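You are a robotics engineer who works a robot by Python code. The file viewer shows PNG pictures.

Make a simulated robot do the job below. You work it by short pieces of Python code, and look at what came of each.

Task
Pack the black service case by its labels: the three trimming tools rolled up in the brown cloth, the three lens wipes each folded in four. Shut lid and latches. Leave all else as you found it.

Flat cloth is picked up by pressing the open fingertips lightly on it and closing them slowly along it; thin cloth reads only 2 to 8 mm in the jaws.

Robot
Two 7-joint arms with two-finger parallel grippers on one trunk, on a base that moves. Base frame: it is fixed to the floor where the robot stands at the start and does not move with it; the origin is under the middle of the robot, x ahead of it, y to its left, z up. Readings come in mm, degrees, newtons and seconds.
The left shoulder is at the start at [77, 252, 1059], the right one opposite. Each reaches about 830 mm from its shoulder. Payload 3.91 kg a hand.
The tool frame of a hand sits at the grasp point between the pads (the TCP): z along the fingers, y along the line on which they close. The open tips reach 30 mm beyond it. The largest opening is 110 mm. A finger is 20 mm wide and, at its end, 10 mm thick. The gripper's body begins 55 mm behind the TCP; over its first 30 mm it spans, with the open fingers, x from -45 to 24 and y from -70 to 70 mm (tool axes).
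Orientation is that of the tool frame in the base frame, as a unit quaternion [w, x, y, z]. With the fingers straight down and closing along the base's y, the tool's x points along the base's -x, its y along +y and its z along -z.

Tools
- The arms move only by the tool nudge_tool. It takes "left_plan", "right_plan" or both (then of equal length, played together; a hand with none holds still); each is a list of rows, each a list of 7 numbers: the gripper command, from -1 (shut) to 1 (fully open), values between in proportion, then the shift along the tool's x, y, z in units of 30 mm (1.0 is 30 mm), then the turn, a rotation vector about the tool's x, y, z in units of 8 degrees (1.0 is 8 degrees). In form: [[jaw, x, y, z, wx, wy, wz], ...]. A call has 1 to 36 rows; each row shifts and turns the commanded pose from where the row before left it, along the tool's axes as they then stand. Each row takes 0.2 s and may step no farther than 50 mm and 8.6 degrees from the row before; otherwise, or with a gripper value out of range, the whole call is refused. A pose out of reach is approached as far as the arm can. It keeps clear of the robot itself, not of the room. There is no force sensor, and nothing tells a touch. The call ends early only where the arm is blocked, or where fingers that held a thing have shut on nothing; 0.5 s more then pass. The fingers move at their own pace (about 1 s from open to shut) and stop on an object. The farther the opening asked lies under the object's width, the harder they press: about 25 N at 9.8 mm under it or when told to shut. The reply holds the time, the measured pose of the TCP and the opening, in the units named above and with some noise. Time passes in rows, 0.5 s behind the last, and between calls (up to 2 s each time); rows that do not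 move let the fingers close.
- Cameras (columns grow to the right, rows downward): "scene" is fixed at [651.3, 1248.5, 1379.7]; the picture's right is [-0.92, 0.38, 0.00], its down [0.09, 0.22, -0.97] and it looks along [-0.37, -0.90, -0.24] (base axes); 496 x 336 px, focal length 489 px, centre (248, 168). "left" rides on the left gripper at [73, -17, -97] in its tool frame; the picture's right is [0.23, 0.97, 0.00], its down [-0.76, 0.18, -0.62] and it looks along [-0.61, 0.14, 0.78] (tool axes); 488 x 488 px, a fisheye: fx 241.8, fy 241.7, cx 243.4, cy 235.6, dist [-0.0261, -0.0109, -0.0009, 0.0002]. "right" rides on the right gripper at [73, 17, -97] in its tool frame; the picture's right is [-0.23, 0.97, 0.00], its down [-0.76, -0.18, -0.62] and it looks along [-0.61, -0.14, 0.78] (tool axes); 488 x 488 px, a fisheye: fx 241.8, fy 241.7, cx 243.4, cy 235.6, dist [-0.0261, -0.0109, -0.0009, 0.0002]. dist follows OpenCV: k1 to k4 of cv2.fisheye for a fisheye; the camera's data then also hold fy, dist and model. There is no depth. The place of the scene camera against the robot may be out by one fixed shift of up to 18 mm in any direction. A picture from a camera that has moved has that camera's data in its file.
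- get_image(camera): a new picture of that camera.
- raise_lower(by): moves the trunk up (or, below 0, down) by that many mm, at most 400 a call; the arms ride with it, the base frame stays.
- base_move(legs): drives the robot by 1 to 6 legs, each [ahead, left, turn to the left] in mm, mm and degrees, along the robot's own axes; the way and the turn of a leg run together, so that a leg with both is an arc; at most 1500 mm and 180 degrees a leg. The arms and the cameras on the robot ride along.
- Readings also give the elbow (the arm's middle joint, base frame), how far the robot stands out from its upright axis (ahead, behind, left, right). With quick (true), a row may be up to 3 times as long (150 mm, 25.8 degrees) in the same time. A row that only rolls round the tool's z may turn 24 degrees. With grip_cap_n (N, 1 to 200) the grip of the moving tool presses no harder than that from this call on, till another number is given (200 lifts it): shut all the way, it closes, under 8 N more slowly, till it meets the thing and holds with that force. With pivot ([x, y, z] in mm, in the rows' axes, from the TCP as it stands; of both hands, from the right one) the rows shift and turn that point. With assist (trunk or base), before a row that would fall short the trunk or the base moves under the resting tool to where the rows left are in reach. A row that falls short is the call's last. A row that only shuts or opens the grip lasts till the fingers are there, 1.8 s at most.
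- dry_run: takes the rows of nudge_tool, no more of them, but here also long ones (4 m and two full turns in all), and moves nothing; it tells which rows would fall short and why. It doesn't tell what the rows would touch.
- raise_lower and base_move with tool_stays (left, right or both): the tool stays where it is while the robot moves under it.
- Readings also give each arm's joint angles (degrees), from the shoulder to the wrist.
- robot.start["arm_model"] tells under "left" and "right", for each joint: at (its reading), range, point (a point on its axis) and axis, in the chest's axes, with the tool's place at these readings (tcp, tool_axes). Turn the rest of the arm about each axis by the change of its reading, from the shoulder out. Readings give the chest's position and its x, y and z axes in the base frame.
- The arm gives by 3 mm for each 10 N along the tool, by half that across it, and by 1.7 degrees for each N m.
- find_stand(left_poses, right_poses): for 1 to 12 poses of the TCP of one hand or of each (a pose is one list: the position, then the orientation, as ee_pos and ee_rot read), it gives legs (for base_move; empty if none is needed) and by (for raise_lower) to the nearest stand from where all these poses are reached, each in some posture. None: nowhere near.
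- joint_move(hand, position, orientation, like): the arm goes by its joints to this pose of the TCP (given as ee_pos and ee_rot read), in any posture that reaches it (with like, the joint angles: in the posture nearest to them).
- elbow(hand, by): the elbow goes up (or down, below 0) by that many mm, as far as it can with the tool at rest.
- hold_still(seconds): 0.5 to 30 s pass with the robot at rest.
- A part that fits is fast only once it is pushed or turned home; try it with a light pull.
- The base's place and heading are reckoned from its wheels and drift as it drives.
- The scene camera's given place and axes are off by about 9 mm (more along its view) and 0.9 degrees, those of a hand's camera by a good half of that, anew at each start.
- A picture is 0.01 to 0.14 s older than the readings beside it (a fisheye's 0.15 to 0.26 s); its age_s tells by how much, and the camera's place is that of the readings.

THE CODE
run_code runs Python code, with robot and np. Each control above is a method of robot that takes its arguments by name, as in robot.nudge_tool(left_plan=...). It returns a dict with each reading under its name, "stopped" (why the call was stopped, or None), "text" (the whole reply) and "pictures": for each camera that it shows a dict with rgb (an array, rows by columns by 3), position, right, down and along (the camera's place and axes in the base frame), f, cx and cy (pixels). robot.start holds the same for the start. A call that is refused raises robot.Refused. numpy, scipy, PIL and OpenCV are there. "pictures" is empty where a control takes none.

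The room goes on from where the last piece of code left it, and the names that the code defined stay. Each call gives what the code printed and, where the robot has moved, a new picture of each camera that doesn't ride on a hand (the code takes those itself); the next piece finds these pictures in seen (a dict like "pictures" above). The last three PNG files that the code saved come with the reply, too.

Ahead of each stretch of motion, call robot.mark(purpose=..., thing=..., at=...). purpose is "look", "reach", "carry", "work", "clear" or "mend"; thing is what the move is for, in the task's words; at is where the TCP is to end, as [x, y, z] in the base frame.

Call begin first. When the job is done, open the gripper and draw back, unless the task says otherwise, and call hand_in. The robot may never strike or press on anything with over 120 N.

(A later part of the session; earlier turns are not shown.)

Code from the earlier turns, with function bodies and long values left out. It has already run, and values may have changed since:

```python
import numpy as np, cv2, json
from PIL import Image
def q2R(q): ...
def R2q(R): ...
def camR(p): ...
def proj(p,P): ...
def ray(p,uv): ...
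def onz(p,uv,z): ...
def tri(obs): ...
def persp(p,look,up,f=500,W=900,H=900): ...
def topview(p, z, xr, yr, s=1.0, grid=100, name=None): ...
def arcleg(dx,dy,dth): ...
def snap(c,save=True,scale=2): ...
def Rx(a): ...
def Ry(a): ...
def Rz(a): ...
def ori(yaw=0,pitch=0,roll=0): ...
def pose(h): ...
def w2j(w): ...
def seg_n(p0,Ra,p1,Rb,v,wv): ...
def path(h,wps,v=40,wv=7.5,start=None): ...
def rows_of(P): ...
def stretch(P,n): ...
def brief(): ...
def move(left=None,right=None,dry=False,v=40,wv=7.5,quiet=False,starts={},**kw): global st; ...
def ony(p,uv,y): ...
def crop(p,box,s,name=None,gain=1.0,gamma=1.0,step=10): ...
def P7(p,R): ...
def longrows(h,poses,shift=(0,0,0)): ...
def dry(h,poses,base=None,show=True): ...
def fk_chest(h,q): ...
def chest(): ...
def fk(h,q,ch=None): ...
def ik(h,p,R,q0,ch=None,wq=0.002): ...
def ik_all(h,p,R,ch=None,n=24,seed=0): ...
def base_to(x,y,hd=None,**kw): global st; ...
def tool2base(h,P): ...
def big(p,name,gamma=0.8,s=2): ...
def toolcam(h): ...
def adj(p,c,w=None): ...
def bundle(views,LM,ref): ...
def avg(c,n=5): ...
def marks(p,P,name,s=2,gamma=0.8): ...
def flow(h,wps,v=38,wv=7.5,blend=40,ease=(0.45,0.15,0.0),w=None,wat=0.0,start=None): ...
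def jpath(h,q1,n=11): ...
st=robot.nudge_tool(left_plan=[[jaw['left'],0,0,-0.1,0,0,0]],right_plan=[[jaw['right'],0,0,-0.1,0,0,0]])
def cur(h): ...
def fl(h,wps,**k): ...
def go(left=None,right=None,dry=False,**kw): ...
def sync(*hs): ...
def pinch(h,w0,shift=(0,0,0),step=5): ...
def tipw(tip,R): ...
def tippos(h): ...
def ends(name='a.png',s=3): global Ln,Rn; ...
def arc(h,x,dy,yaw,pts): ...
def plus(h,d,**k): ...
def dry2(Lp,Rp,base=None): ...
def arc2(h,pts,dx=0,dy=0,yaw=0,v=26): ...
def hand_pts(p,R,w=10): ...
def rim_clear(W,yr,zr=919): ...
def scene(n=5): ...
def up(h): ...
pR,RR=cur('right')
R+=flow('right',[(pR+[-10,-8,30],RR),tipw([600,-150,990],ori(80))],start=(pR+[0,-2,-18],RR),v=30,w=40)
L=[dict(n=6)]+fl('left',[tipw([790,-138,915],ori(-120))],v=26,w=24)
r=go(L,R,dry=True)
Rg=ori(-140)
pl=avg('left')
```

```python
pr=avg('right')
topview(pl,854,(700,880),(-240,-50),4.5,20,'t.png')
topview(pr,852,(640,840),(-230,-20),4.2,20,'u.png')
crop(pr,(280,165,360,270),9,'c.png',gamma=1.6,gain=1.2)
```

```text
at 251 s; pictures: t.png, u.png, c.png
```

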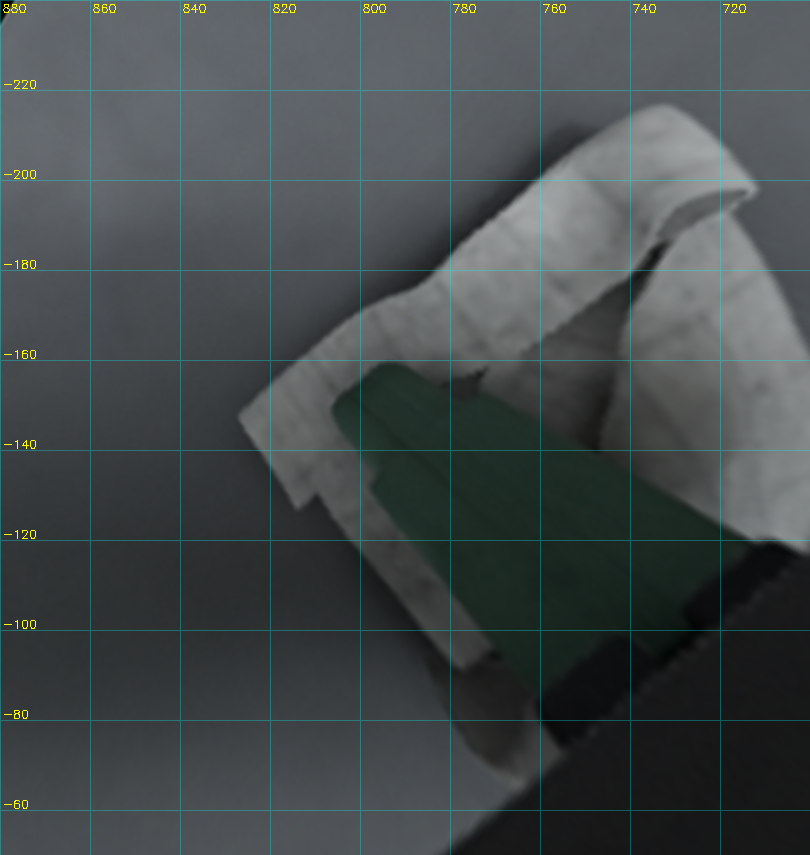

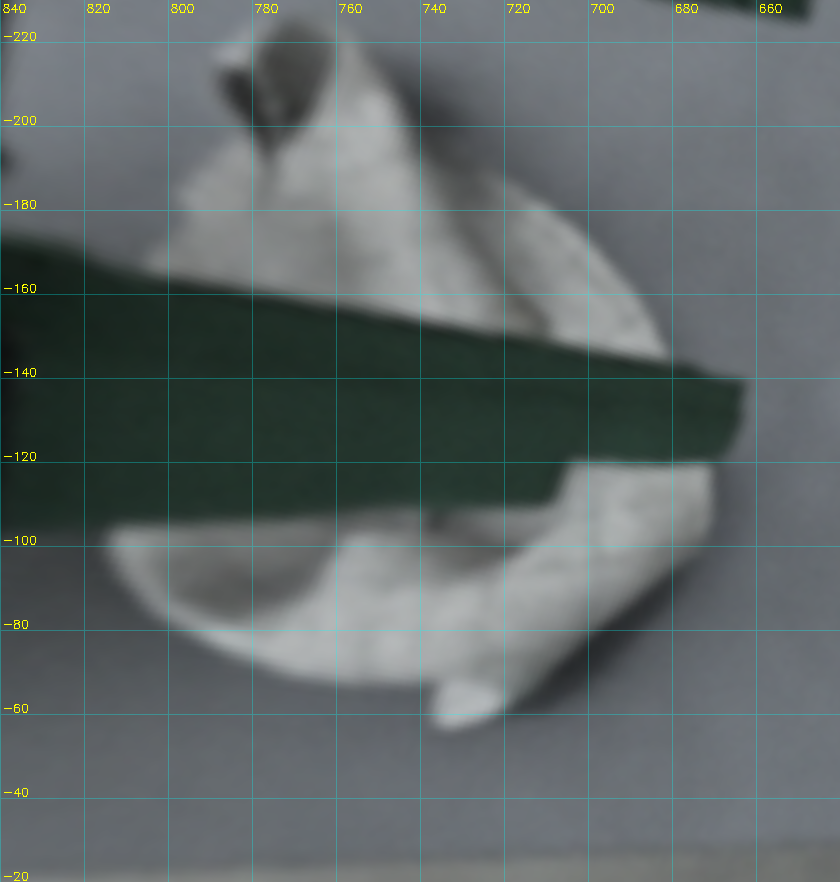

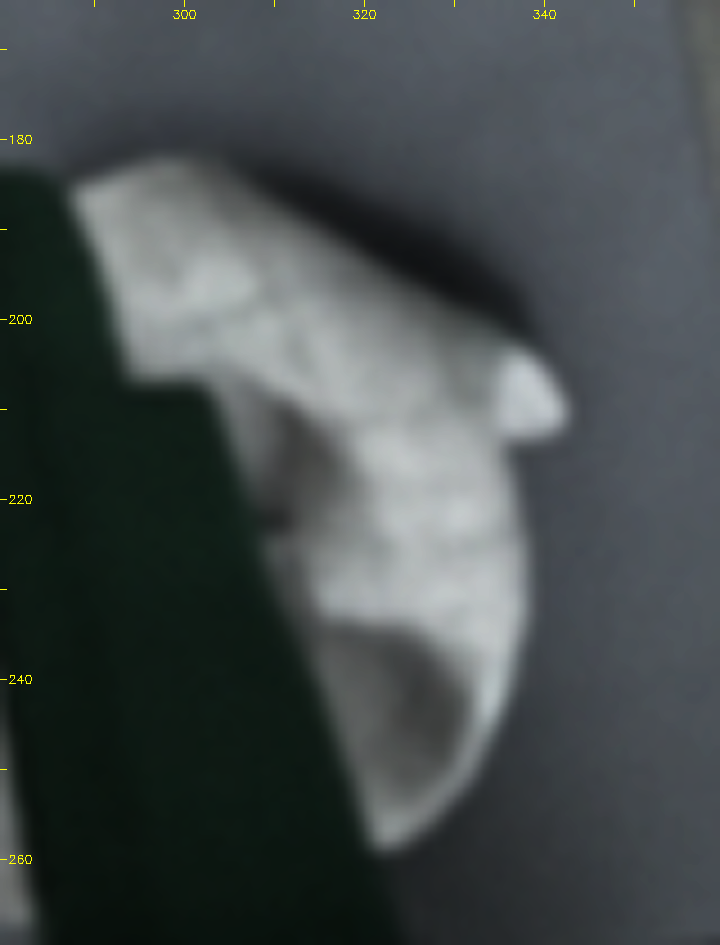

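```python
robot.mark(purpose='mend',thing='white lens wipe (pinch its corner across the flap)',at=[810,-146,900])
Rg=ori(-52)
go(fl('left',[tipw([797,-145,880],ori(-130)),tipw([810,-146,880],Rg)],v=18,wv=8.3,blend=12,w=38,wat=0.3),quiet=True)
pl=avg('left'); big(pl,'l.png'); topview(pl,854,(740,880),(-220,-80),6,20,'t.png')
```

```text
left 14 rows; err [-0.4  0.1 -0.1] ang 0.3
at 254 s; pictures: scene, l.png, t.png
```

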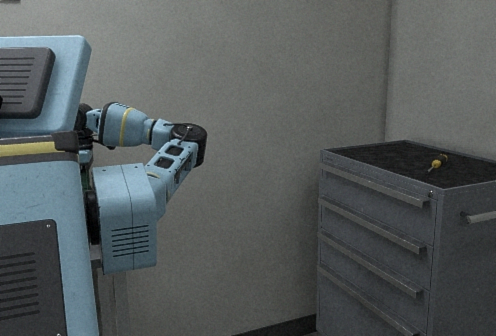

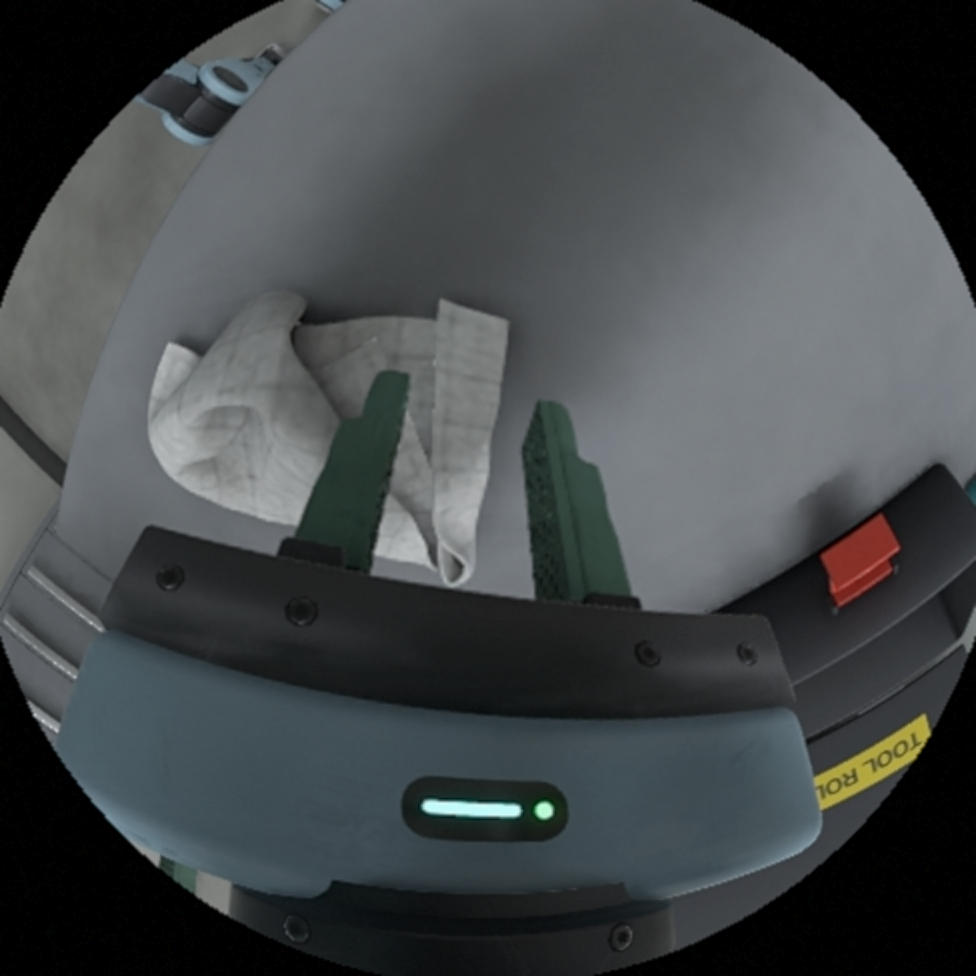

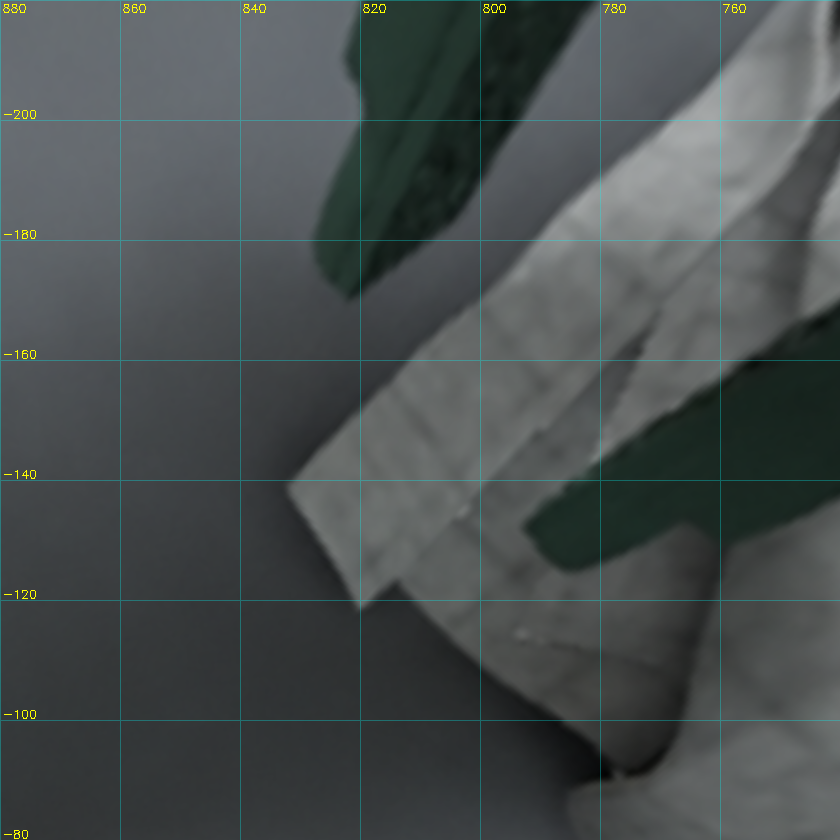

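```python
robot.mark(purpose='mend',thing='white lens wipe (pinch its corner across the flap)',at=[819,-138,878])
Rg=ori(-48)
go(fl('left',[tipw([819,-138,866],Rg),tipw([819,-138,847],Rg)],v=14,blend=8,w=31),quiet=True)
go(pinch('left',31))
pl=avg('left'); big(pl,'l.png')
if st['left_width']>1.0:
    robot.mark(purpose='mend',thing='white lens wipe (draw the corner aside)',at=[905,-205,915])
    go(fl('left',[tipw([835,-155,880],Rg),tipw([905,-205,885],ori(-70))],v=22,blend=20))
    pl=avg('left'); pr=avg('right'); big(pl,'l2.png'); big(pr,'r.png')
```

```text
left 6 rows; err [-0.8  0.2  2.3] ang 0.3
left 9 rows; err [-0.9  0.   2.2] ang 0.6
left [ 818.1 -138.   879.2] z [-0.01, -0.0, -1.0] y [0.67, -0.75, -0.0] w 2.6 J [127.5, 19.1, -94.5, 101.6, 94.0, -85.7, 34.2] elb [1120.0, -68.0, 1087.1]
right [ 599.5 -148.7 1019.6] z [0.0, -0.0, -1.0] y [0.18, 0.98, -0.0] w 40.2 J [138.2, 41.1, -84.5, 104.8, 105.9, -101.9, -14.3] elb [339.1, 1.1, 1137.1]
t 258.2 stopped None chest [789.3, 274.6, 1071.4] {"left joints allow a turn about the tool's z of": [200.0, -140.0]}
left 9 rows; err [-0.8 -0.5  0.3] ang 0.1
left [ 904.2 -205.5  915.3] z [0.0, 0.0, -1.0] y [0.34, -0.94, 0.0] w 2.6 J [129.5, 28.3, -92.3, 93.4, 96.4, -90.7, -4.6] elb [1170.9, -50.1, 1098.0]
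right [ 599.5 -149.1 1019.4] z [0.0, -0.0, -1.0] y [0.18, 0.98, -0.0] w 40.2 J [138.2, 41.2, -84.5, 104.9, 105.8, -101.9, -14.3] elb [339.1, 1.1, 1137.1]
t 260.1 stopped None chest [789.4, 274.3, 1071.7] {"left joints allow a turn about the tool's z of": [160.0, -180.0]}
at 260 s; pictures: scene, l.png, l2.png, r.png
```

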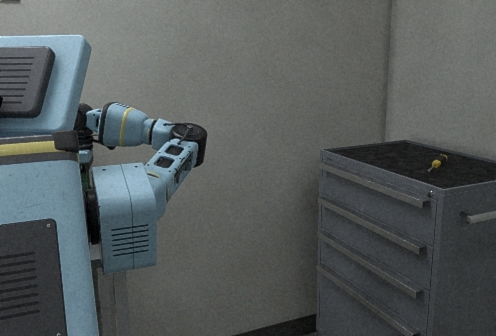

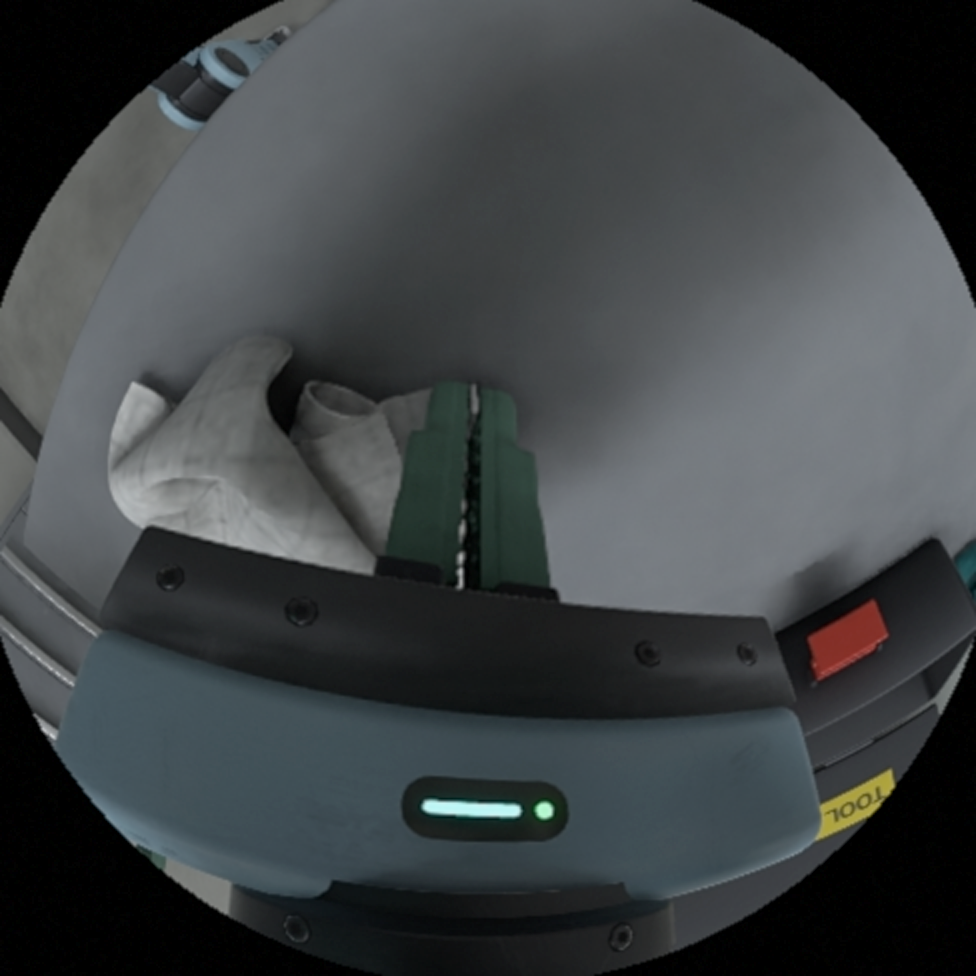

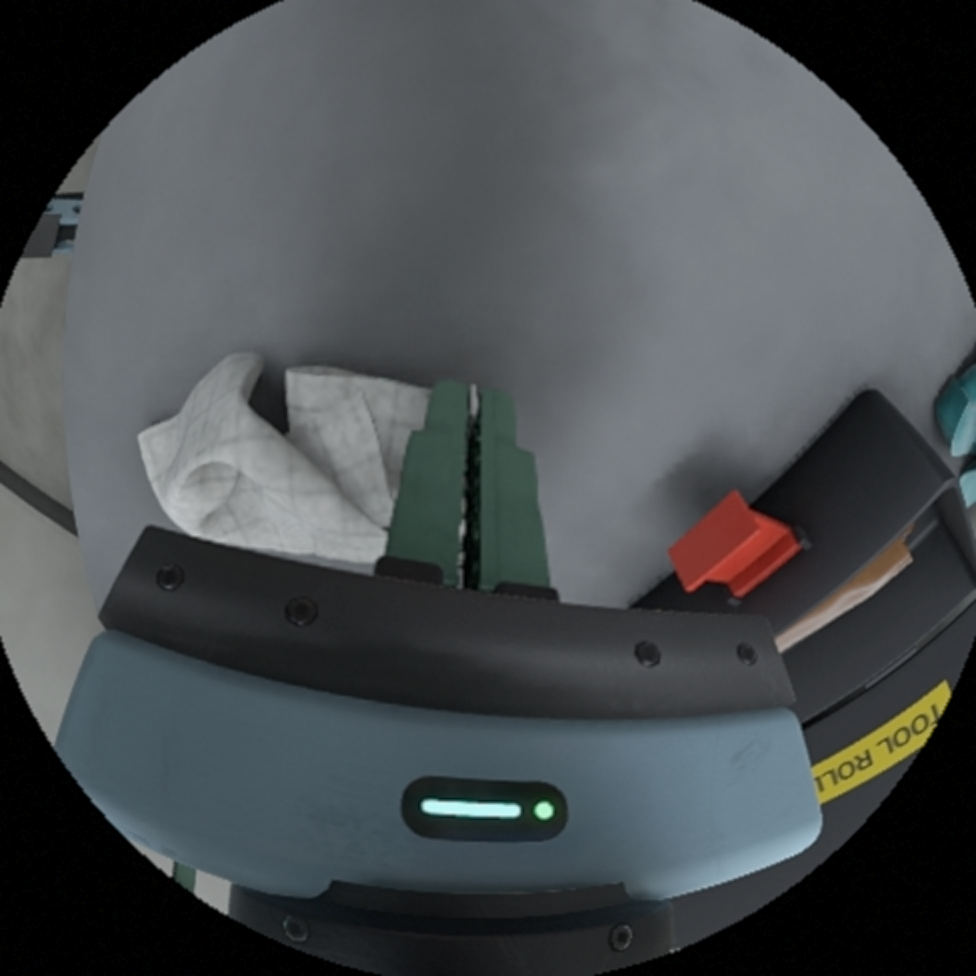

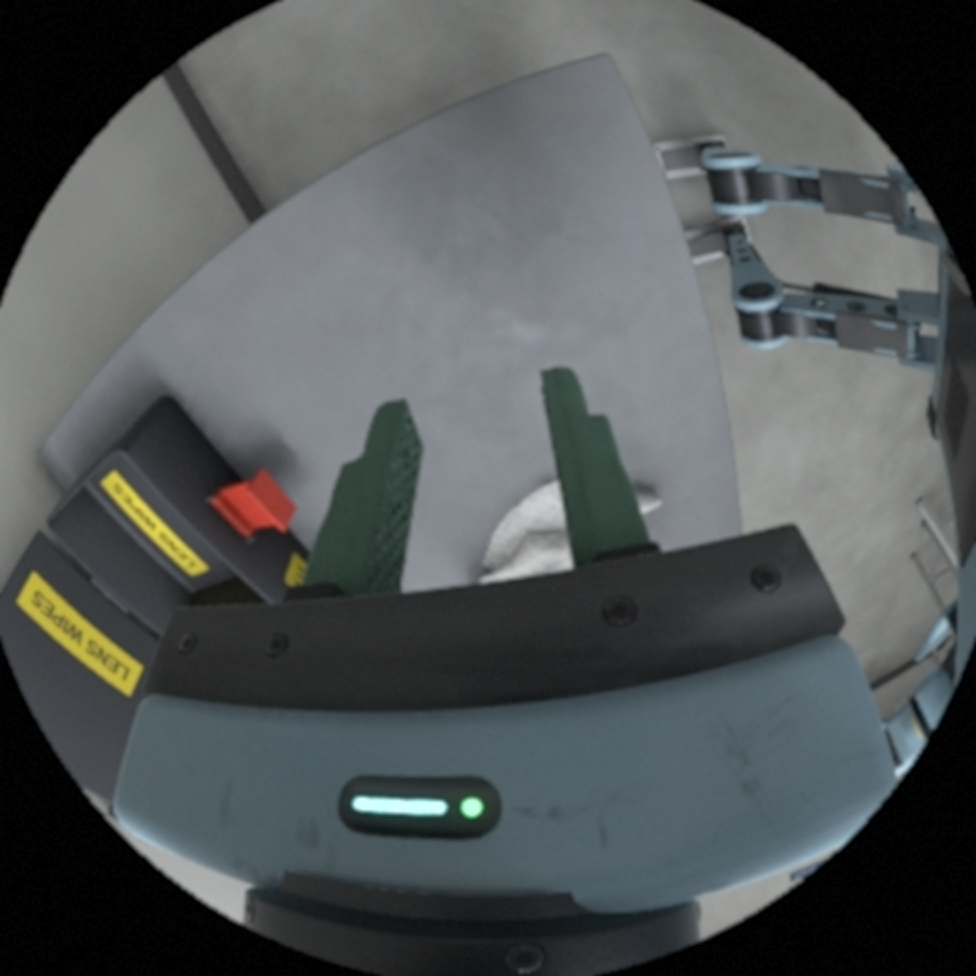

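```python
robot.mark(purpose='mend',thing='white lens wipe (hang it by its corner)',at=[830,-180,1250])
L=fl('left',[tipw([870,-190,1000],ori(-75)),tipw([830,-180,1220],ori(-88))],v=32)
R=fl('right',[tipw([650,-170,965],ori(88,55))],v=26,w=60)
r=go(L,R,dry=True)
if 'every row' in r['text']:
    go(L,R)
    robot.hold_still(seconds=0.8)
    pl=avg('left'); pr=avg('right')
    big(pl,'l.png'); big(pr,'r.png')
```

```text
14 rows; every row is in reach
left 14 rows; err [-0.2  0.3  0.2] ang 0.2
right 14 rows; err [-0.2  0.6 -0.2] ang 0.1
left [ 829.8 -179.7 1250.2] z [-0.0, -0.0, -1.0] y [0.03, -1.0, 0.0] w 2.6 J [167.5, 1.1, -100.2, 44.3, 129.4, -115.2, -39.5] elb [1016.9, 16.0, 1291.0]
right [ 625.2 -168.5  982. ] z [0.82, -0.03, -0.57] y [0.04, 1.0, 0.0] w 60.2 J [110.6, 58.1, -69.2, 107.4, 124.7, -60.5, -46.7] elb [267.8, 63.1, 1027.9]
t 263.4 stopped None chest [789.2, 273.7, 1069.6] {"left joints allow a turn about the tool's z of": [130.0, -210.0], "right joints allow a turn about the tool's z of": [250.0, -130.0]}
at 267 s; pictures: scene, l.png, r.png
```

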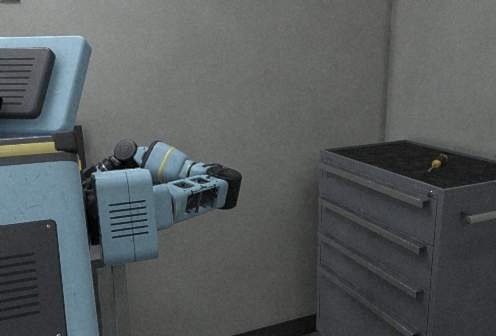

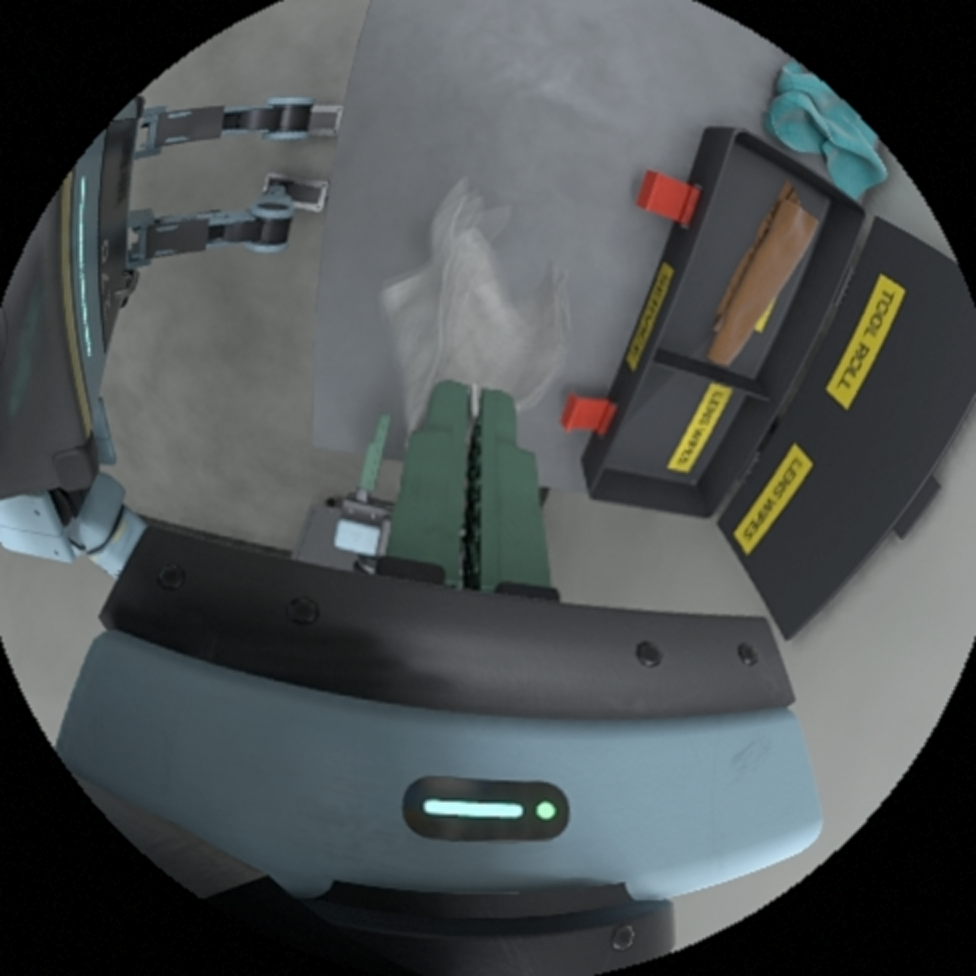

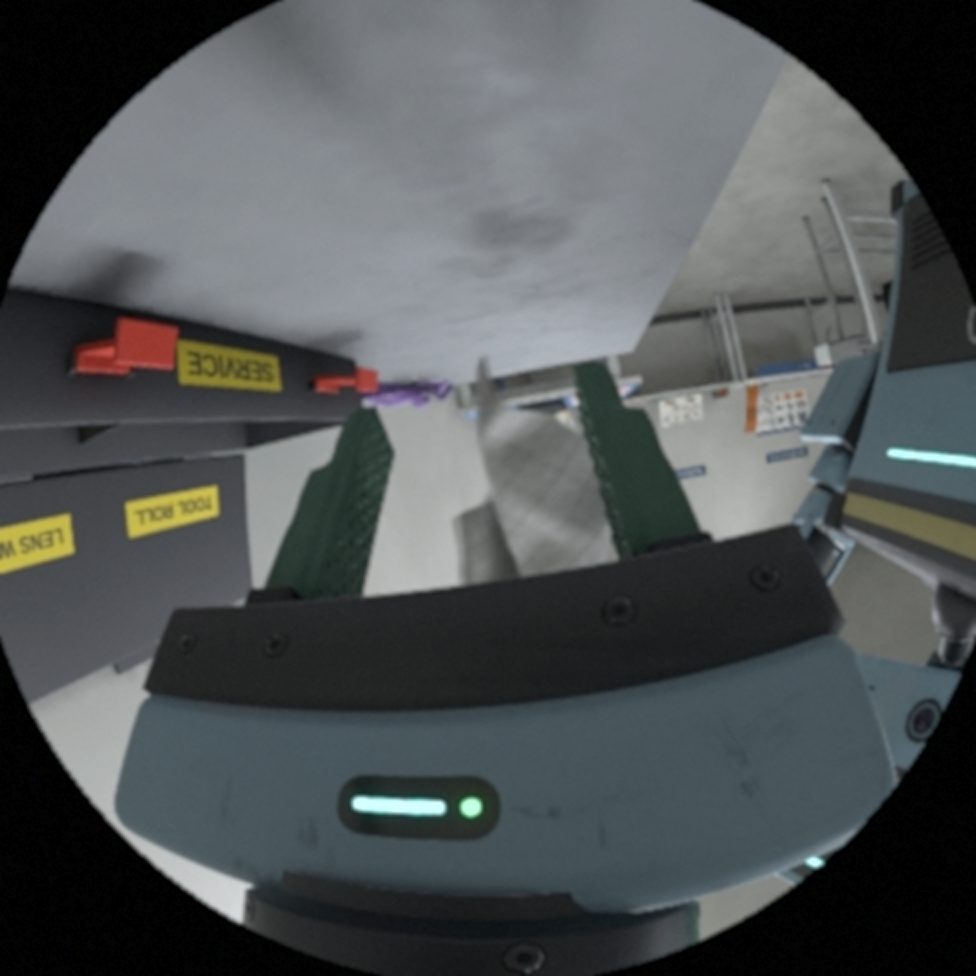

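```python
robot.hold_still(seconds=2)
pl=avg('left',3); pr=avg('right',3)
crop(pl,(160,70,320,240),5,'c.png',gamma=1.0,gain=1.4)
im=crop(pr,(190,160,340,310),6,None,gamma=1.0,gain=1.2); Image.fromarray(im).save('d.png')
```

```text
at 272 s; pictures: scene, c.png, d.png
```

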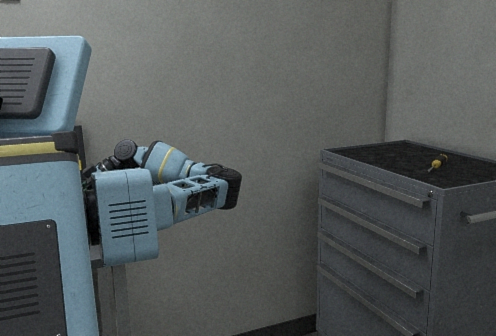

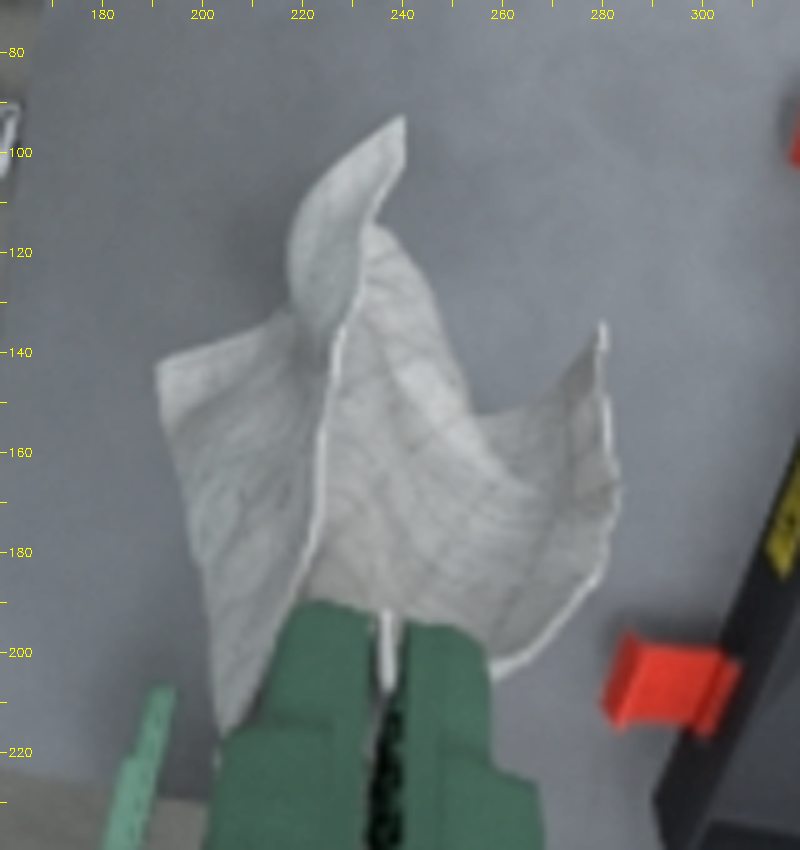

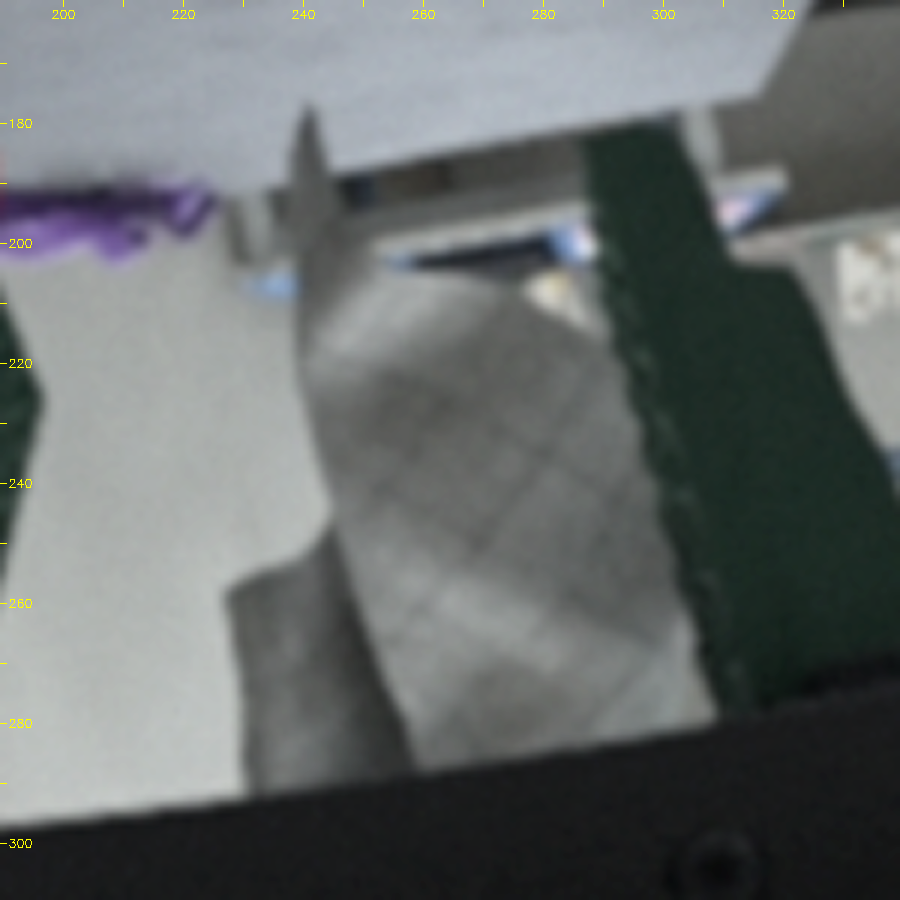

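```python
tp=tippos('left')
def atdist(p,uv,c,r):
    d=ray(p,uv); o=np.asarray(p['position'],float); b=np.dot(o-c,d); q=b*b-(np.dot(o-c,o-c)-r*r); return o+d*(-b+np.sqrt(max(q,0)))
for n,uv,r in [('A',(240,93),215),('B',(280,134),232),('Bedge',(282,168),150),('Bbot',(255,152),250),('lobe',(191,143),280)]:
    X=atdist(pl,uv,tp,r); print(n,X.round(0),(X-tp).round(0),'in right',proj(pr,X).round(0))
print(tri([(pl,(280,134)),(pr,(227,258))]))
print(tri([(pl,(255,152)),(pr,(227,258))]))
for z in (880,890,900,910): 
    X=onz(pr,(241,176),z); print(X.round(0),proj(pl,X).round(0))
```

```text
A [ 879. -168. 1011.] [  49.   11. -209.] in right [272. 242.]
B [ 834. -241.  996.] [   4.  -61. -224.] in right [218. 243.]
Bedge [ 813. -238. 1083.] [ -17.  -58. -137.] in right [228. 306.]
Bbot [ 789. -216.  976.] [ -41.  -37. -244.] in right [224. 227.]
lobe [ 773. -111.  955.] [ -57.   69. -265.] in right [309. 193.]
(array([ 839.2, -234.3, 1020.6]), [1.4, 1.4])
(array([ 799. , -216.7, 1013.7]), [5.6, 5.6])
[ 979. -211.  880.] [278.  48.]
[ 930. -205.  890.] [268.  69.]
[ 881. -198.  900.] [257.  91.]
[ 833. -191.  910.] [246. 115.]
at 272 s; pictures: none, as the robot has not moved
```

```python
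robot.mark(purpose='mend',thing='white lens wipe (second corner)',at=[680,-180,1070])
L=fl('left',[tipw([800,-140,1220],ori(-203))],v=20,wv=6.0,ease=(0.8,0.6,0.4,0.2,0.0))
R=fl('right',[tipw([690,-172,1060],ori(129,58))],v=20,w=60)
r=go(L,R,dry=True)
if 'every row' in r['text']:
    go(L,R)
    robot.hold_still(seconds=2.5)
    pl=avg('left',3); pr=avg('right',3)
    big(pl,'l.png'); big(pr,'r.png')
```

```text
23 rows; every row is in reach
left 23 rows; err [ 0.1 -0.3  0.2] ang 0.2
right 23 rows; err [-0.1  0.8 -0.2] ang 0.1
left [ 800.1 -140.3 1250.2] z [0.0, -0.0, -1.0] y [-0.92, 0.39, -0.0] w 2.6 J [165.9, 2.0, -89.5, 53.2, 126.2, -115.9, -142.9] elb [1021.0, 13.8, 1290.0]
right [ 670.1 -187.2 1075.7] z [0.66, 0.53, -0.53] y [-0.63, 0.78, 0.0] w 60.2 J [120.9, 29.6, -65.0, 69.8, 140.2, -102.8, -71.5] elb [394.1, -43.0, 1065.0]
t 276.3 stopped None chest [789.1, 274.1, 1070.5] {"left joints allow a turn about the tool's z of": [30.0, -310.0], "right joints allow a turn about the tool's z of": [260.0, -110.0]}
at 279 s; pictures: scene, l.png, r.png
```

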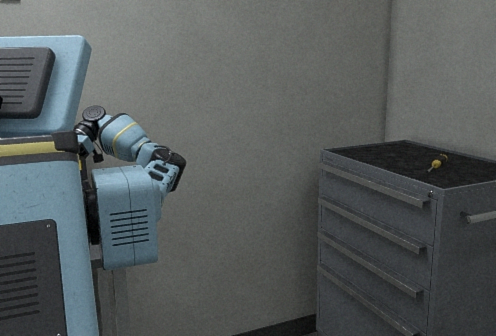

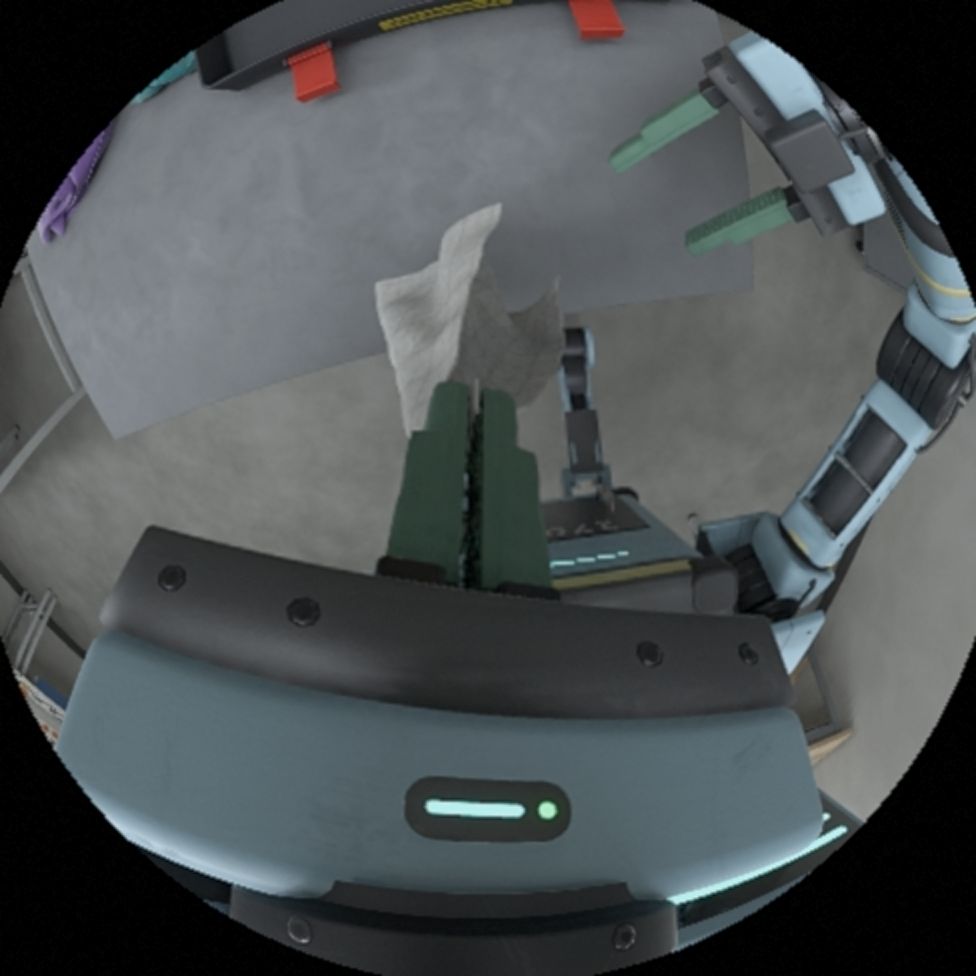

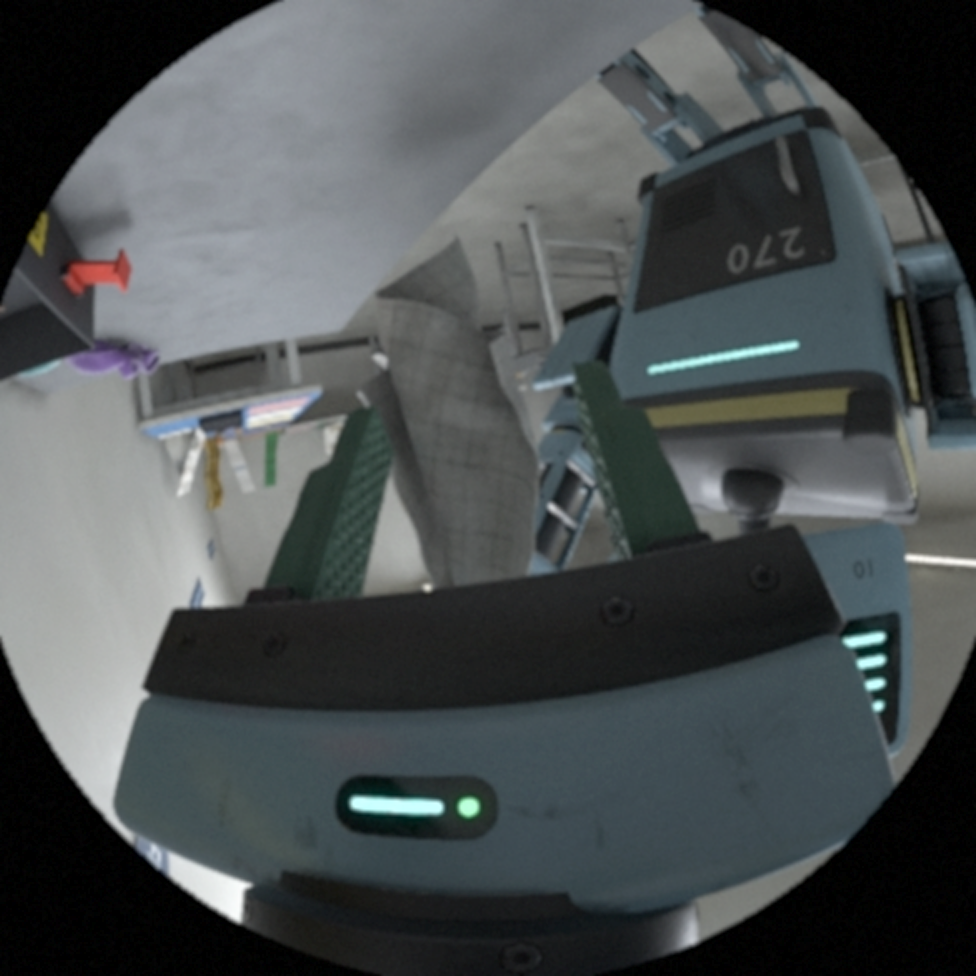

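```python
pl=avg('left',4); pr=avg('right',4)
crop(pl,(180,90,310,220),7,'c.png',gamma=0.9,gain=1.6)
crop(pr,(170,110,300,300),5,'d.png',gamma=1.0,gain=1.9)
# epipolar guide
o=np.asarray(pl['position']); d=ray(pl,(278,140))
for t in (260,280,300,320,340,360):
    X=o+d*t; print(t,X.round(0),proj(pr,X).round(0),round(np.linalg.norm(X-tippos('left'))))
```

```text
260 [ 757. -142. 1098.] [237. 251.] 130
280 [ 755. -137. 1079.] [239. 229.] 148
300 [ 753. -131. 1060.] [241. 208.] 167
320 [ 752. -125. 1041.] [244. 186.] 187
340 [ 750. -120. 1022.] [246. 166.] 206
360 [ 748. -114. 1002.] [248. 147.] 225
at 279 s; pictures: c.png, d.png
```

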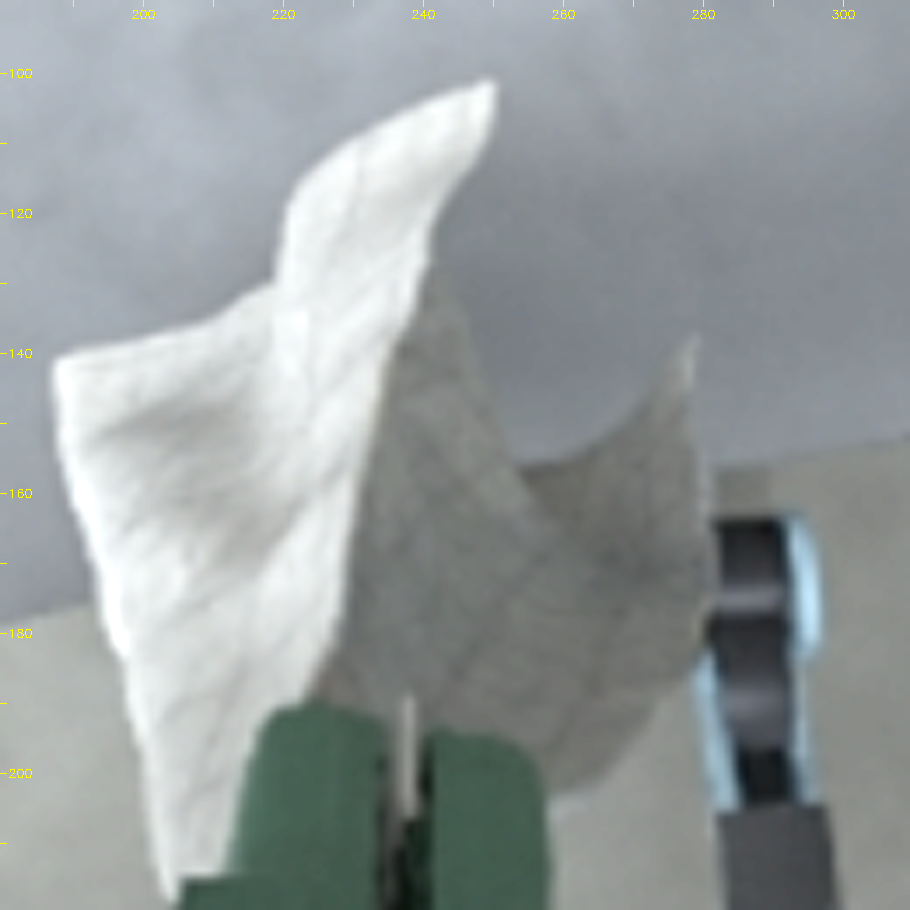

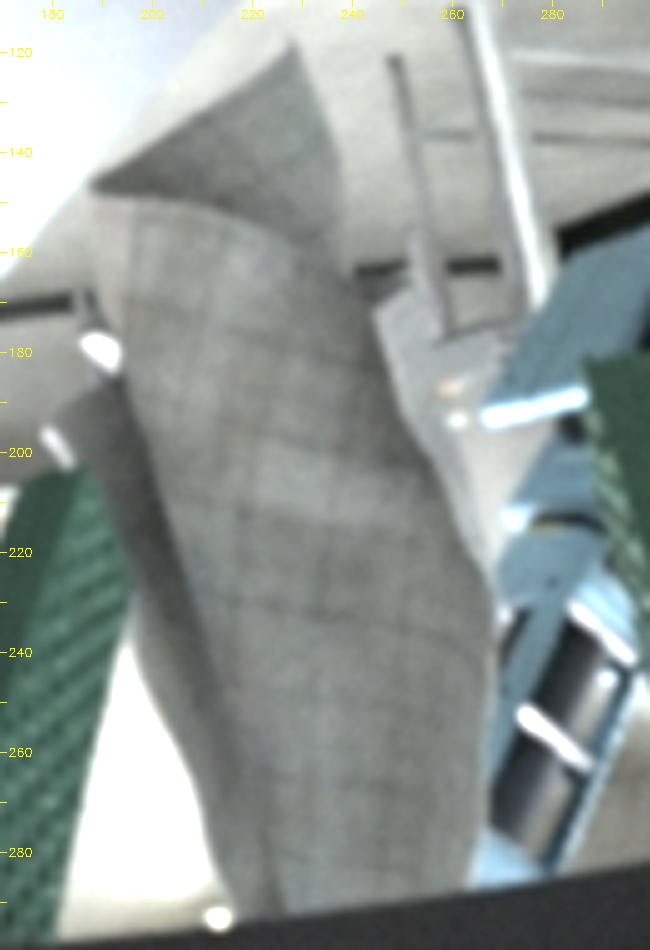

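```python
def match(pa,uv,pb,curve,tr=(200,420)):
    C=np.array(curve,float); C=np.vstack([np.linspace(a,b,30) for a,b in zip(C[:-1],C[1:])])
    o=np.asarray(pa['position']); d=ray(pa,uv); ts=np.arange(*tr,0.5); U=proj(pb,o+ts[:,None]*d)
    D=np.linalg.norm(U[:,None]-C[None],axis=2); i,j=np.unravel_index(D.argmin(),D.shape); return (o+ts[i]*d).round(0),round(D.min(),1)
edge=[(242,158),(244,172),(248,187),(258,205),(268,230),(266,260),(262,290)]
for uv in [(279,138),(279,146),(280,156),(281,168),(280,180)]: print(uv,match(pl,uv,pr,edge))
bot=[(243,160),(228,158),(212,151),(190,148)]
for uv in [(274,145),(268,151),(260,155),(253,156)]: print(uv,match(pl,uv,pr,bot))
print(tri([(pl,(249,101)),(pr,(180,194))]))
```

```text
(279, 138) (array([ 749., -124., 1026.]), np.float64(0.2))
(279, 146) (array([ 752., -119., 1046.]), np.float64(0.1))
(280, 156) (array([ 754., -111., 1063.]), np.float64(0.2))
(281, 168) (array([ 756., -103., 1084.]), np.float64(0.2))
(280, 180) (array([ 764., -118., 1146.]), np.float64(0.1))
(274, 145) (array([ 756., -111., 1015.]), np.float64(5.8))
(268, 151) (array([ 765., -102., 1012.]), np.float64(7.2))
(260, 155) (array([ 778.,  -96., 1009.]), np.float64(4.7))
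(253, 156) (array([ 788.,  -95., 1005.]), np.float64(0.2))
(array([ 779.3, -180.1, 1036. ]), [2.0, 2.0])
at 279 s; pictures: none, as the robot has not moved
```

```python
Rg=ori(136,64); tg=np.array([764,-105,1025.])
robot.mark(purpose='reach',thing='white lens wipe (second corner)',at=list(tipw(tg,Rg)[0].round()))
R=fl('right',[tipw(tg-50*Rg[:,2],Rg),tipw(tg,Rg)],v=20,blend=20,w=44)+[dict(w=0,n=3)]
r=go(None,R,dry=True)
if 'every row' in r['text']:
    go(None,R)
    pl=avg('left',3); pr=avg('right',3)
    big(pl,'l.png'); big(pr,'r.png',gamma=0.65)
```

```text
11 rows; every row is in reach
right 11 rows; err [-0.2  0.2 -0.1] ang 0.3
left [ 799.9 -140.2 1250.2] z [0.0, -0.0, -1.0] y [-0.92, 0.39, -0.0] w 2.6 J [166.0, 2.0, -89.5, 53.1, 126.2, -116.0, -142.9] elb [1021.0, 13.8, 1290.0]
right [ 745.1 -124.2 1038.1] z [0.63, 0.64, -0.44] y [-0.72, 0.7, -0.0] w 1.9 J [114.1, 26.8, -66.1, 83.7, 142.9, -91.9, -70.1] elb [410.1, -48.1, 1027.0]
t 281.7 stopped None chest [789.1, 274.0, 1070.2] {"right joints allow a turn about the tool's z of": [250.0, -120.0]}
at 282 s; pictures: scene, l.png, r.png
```

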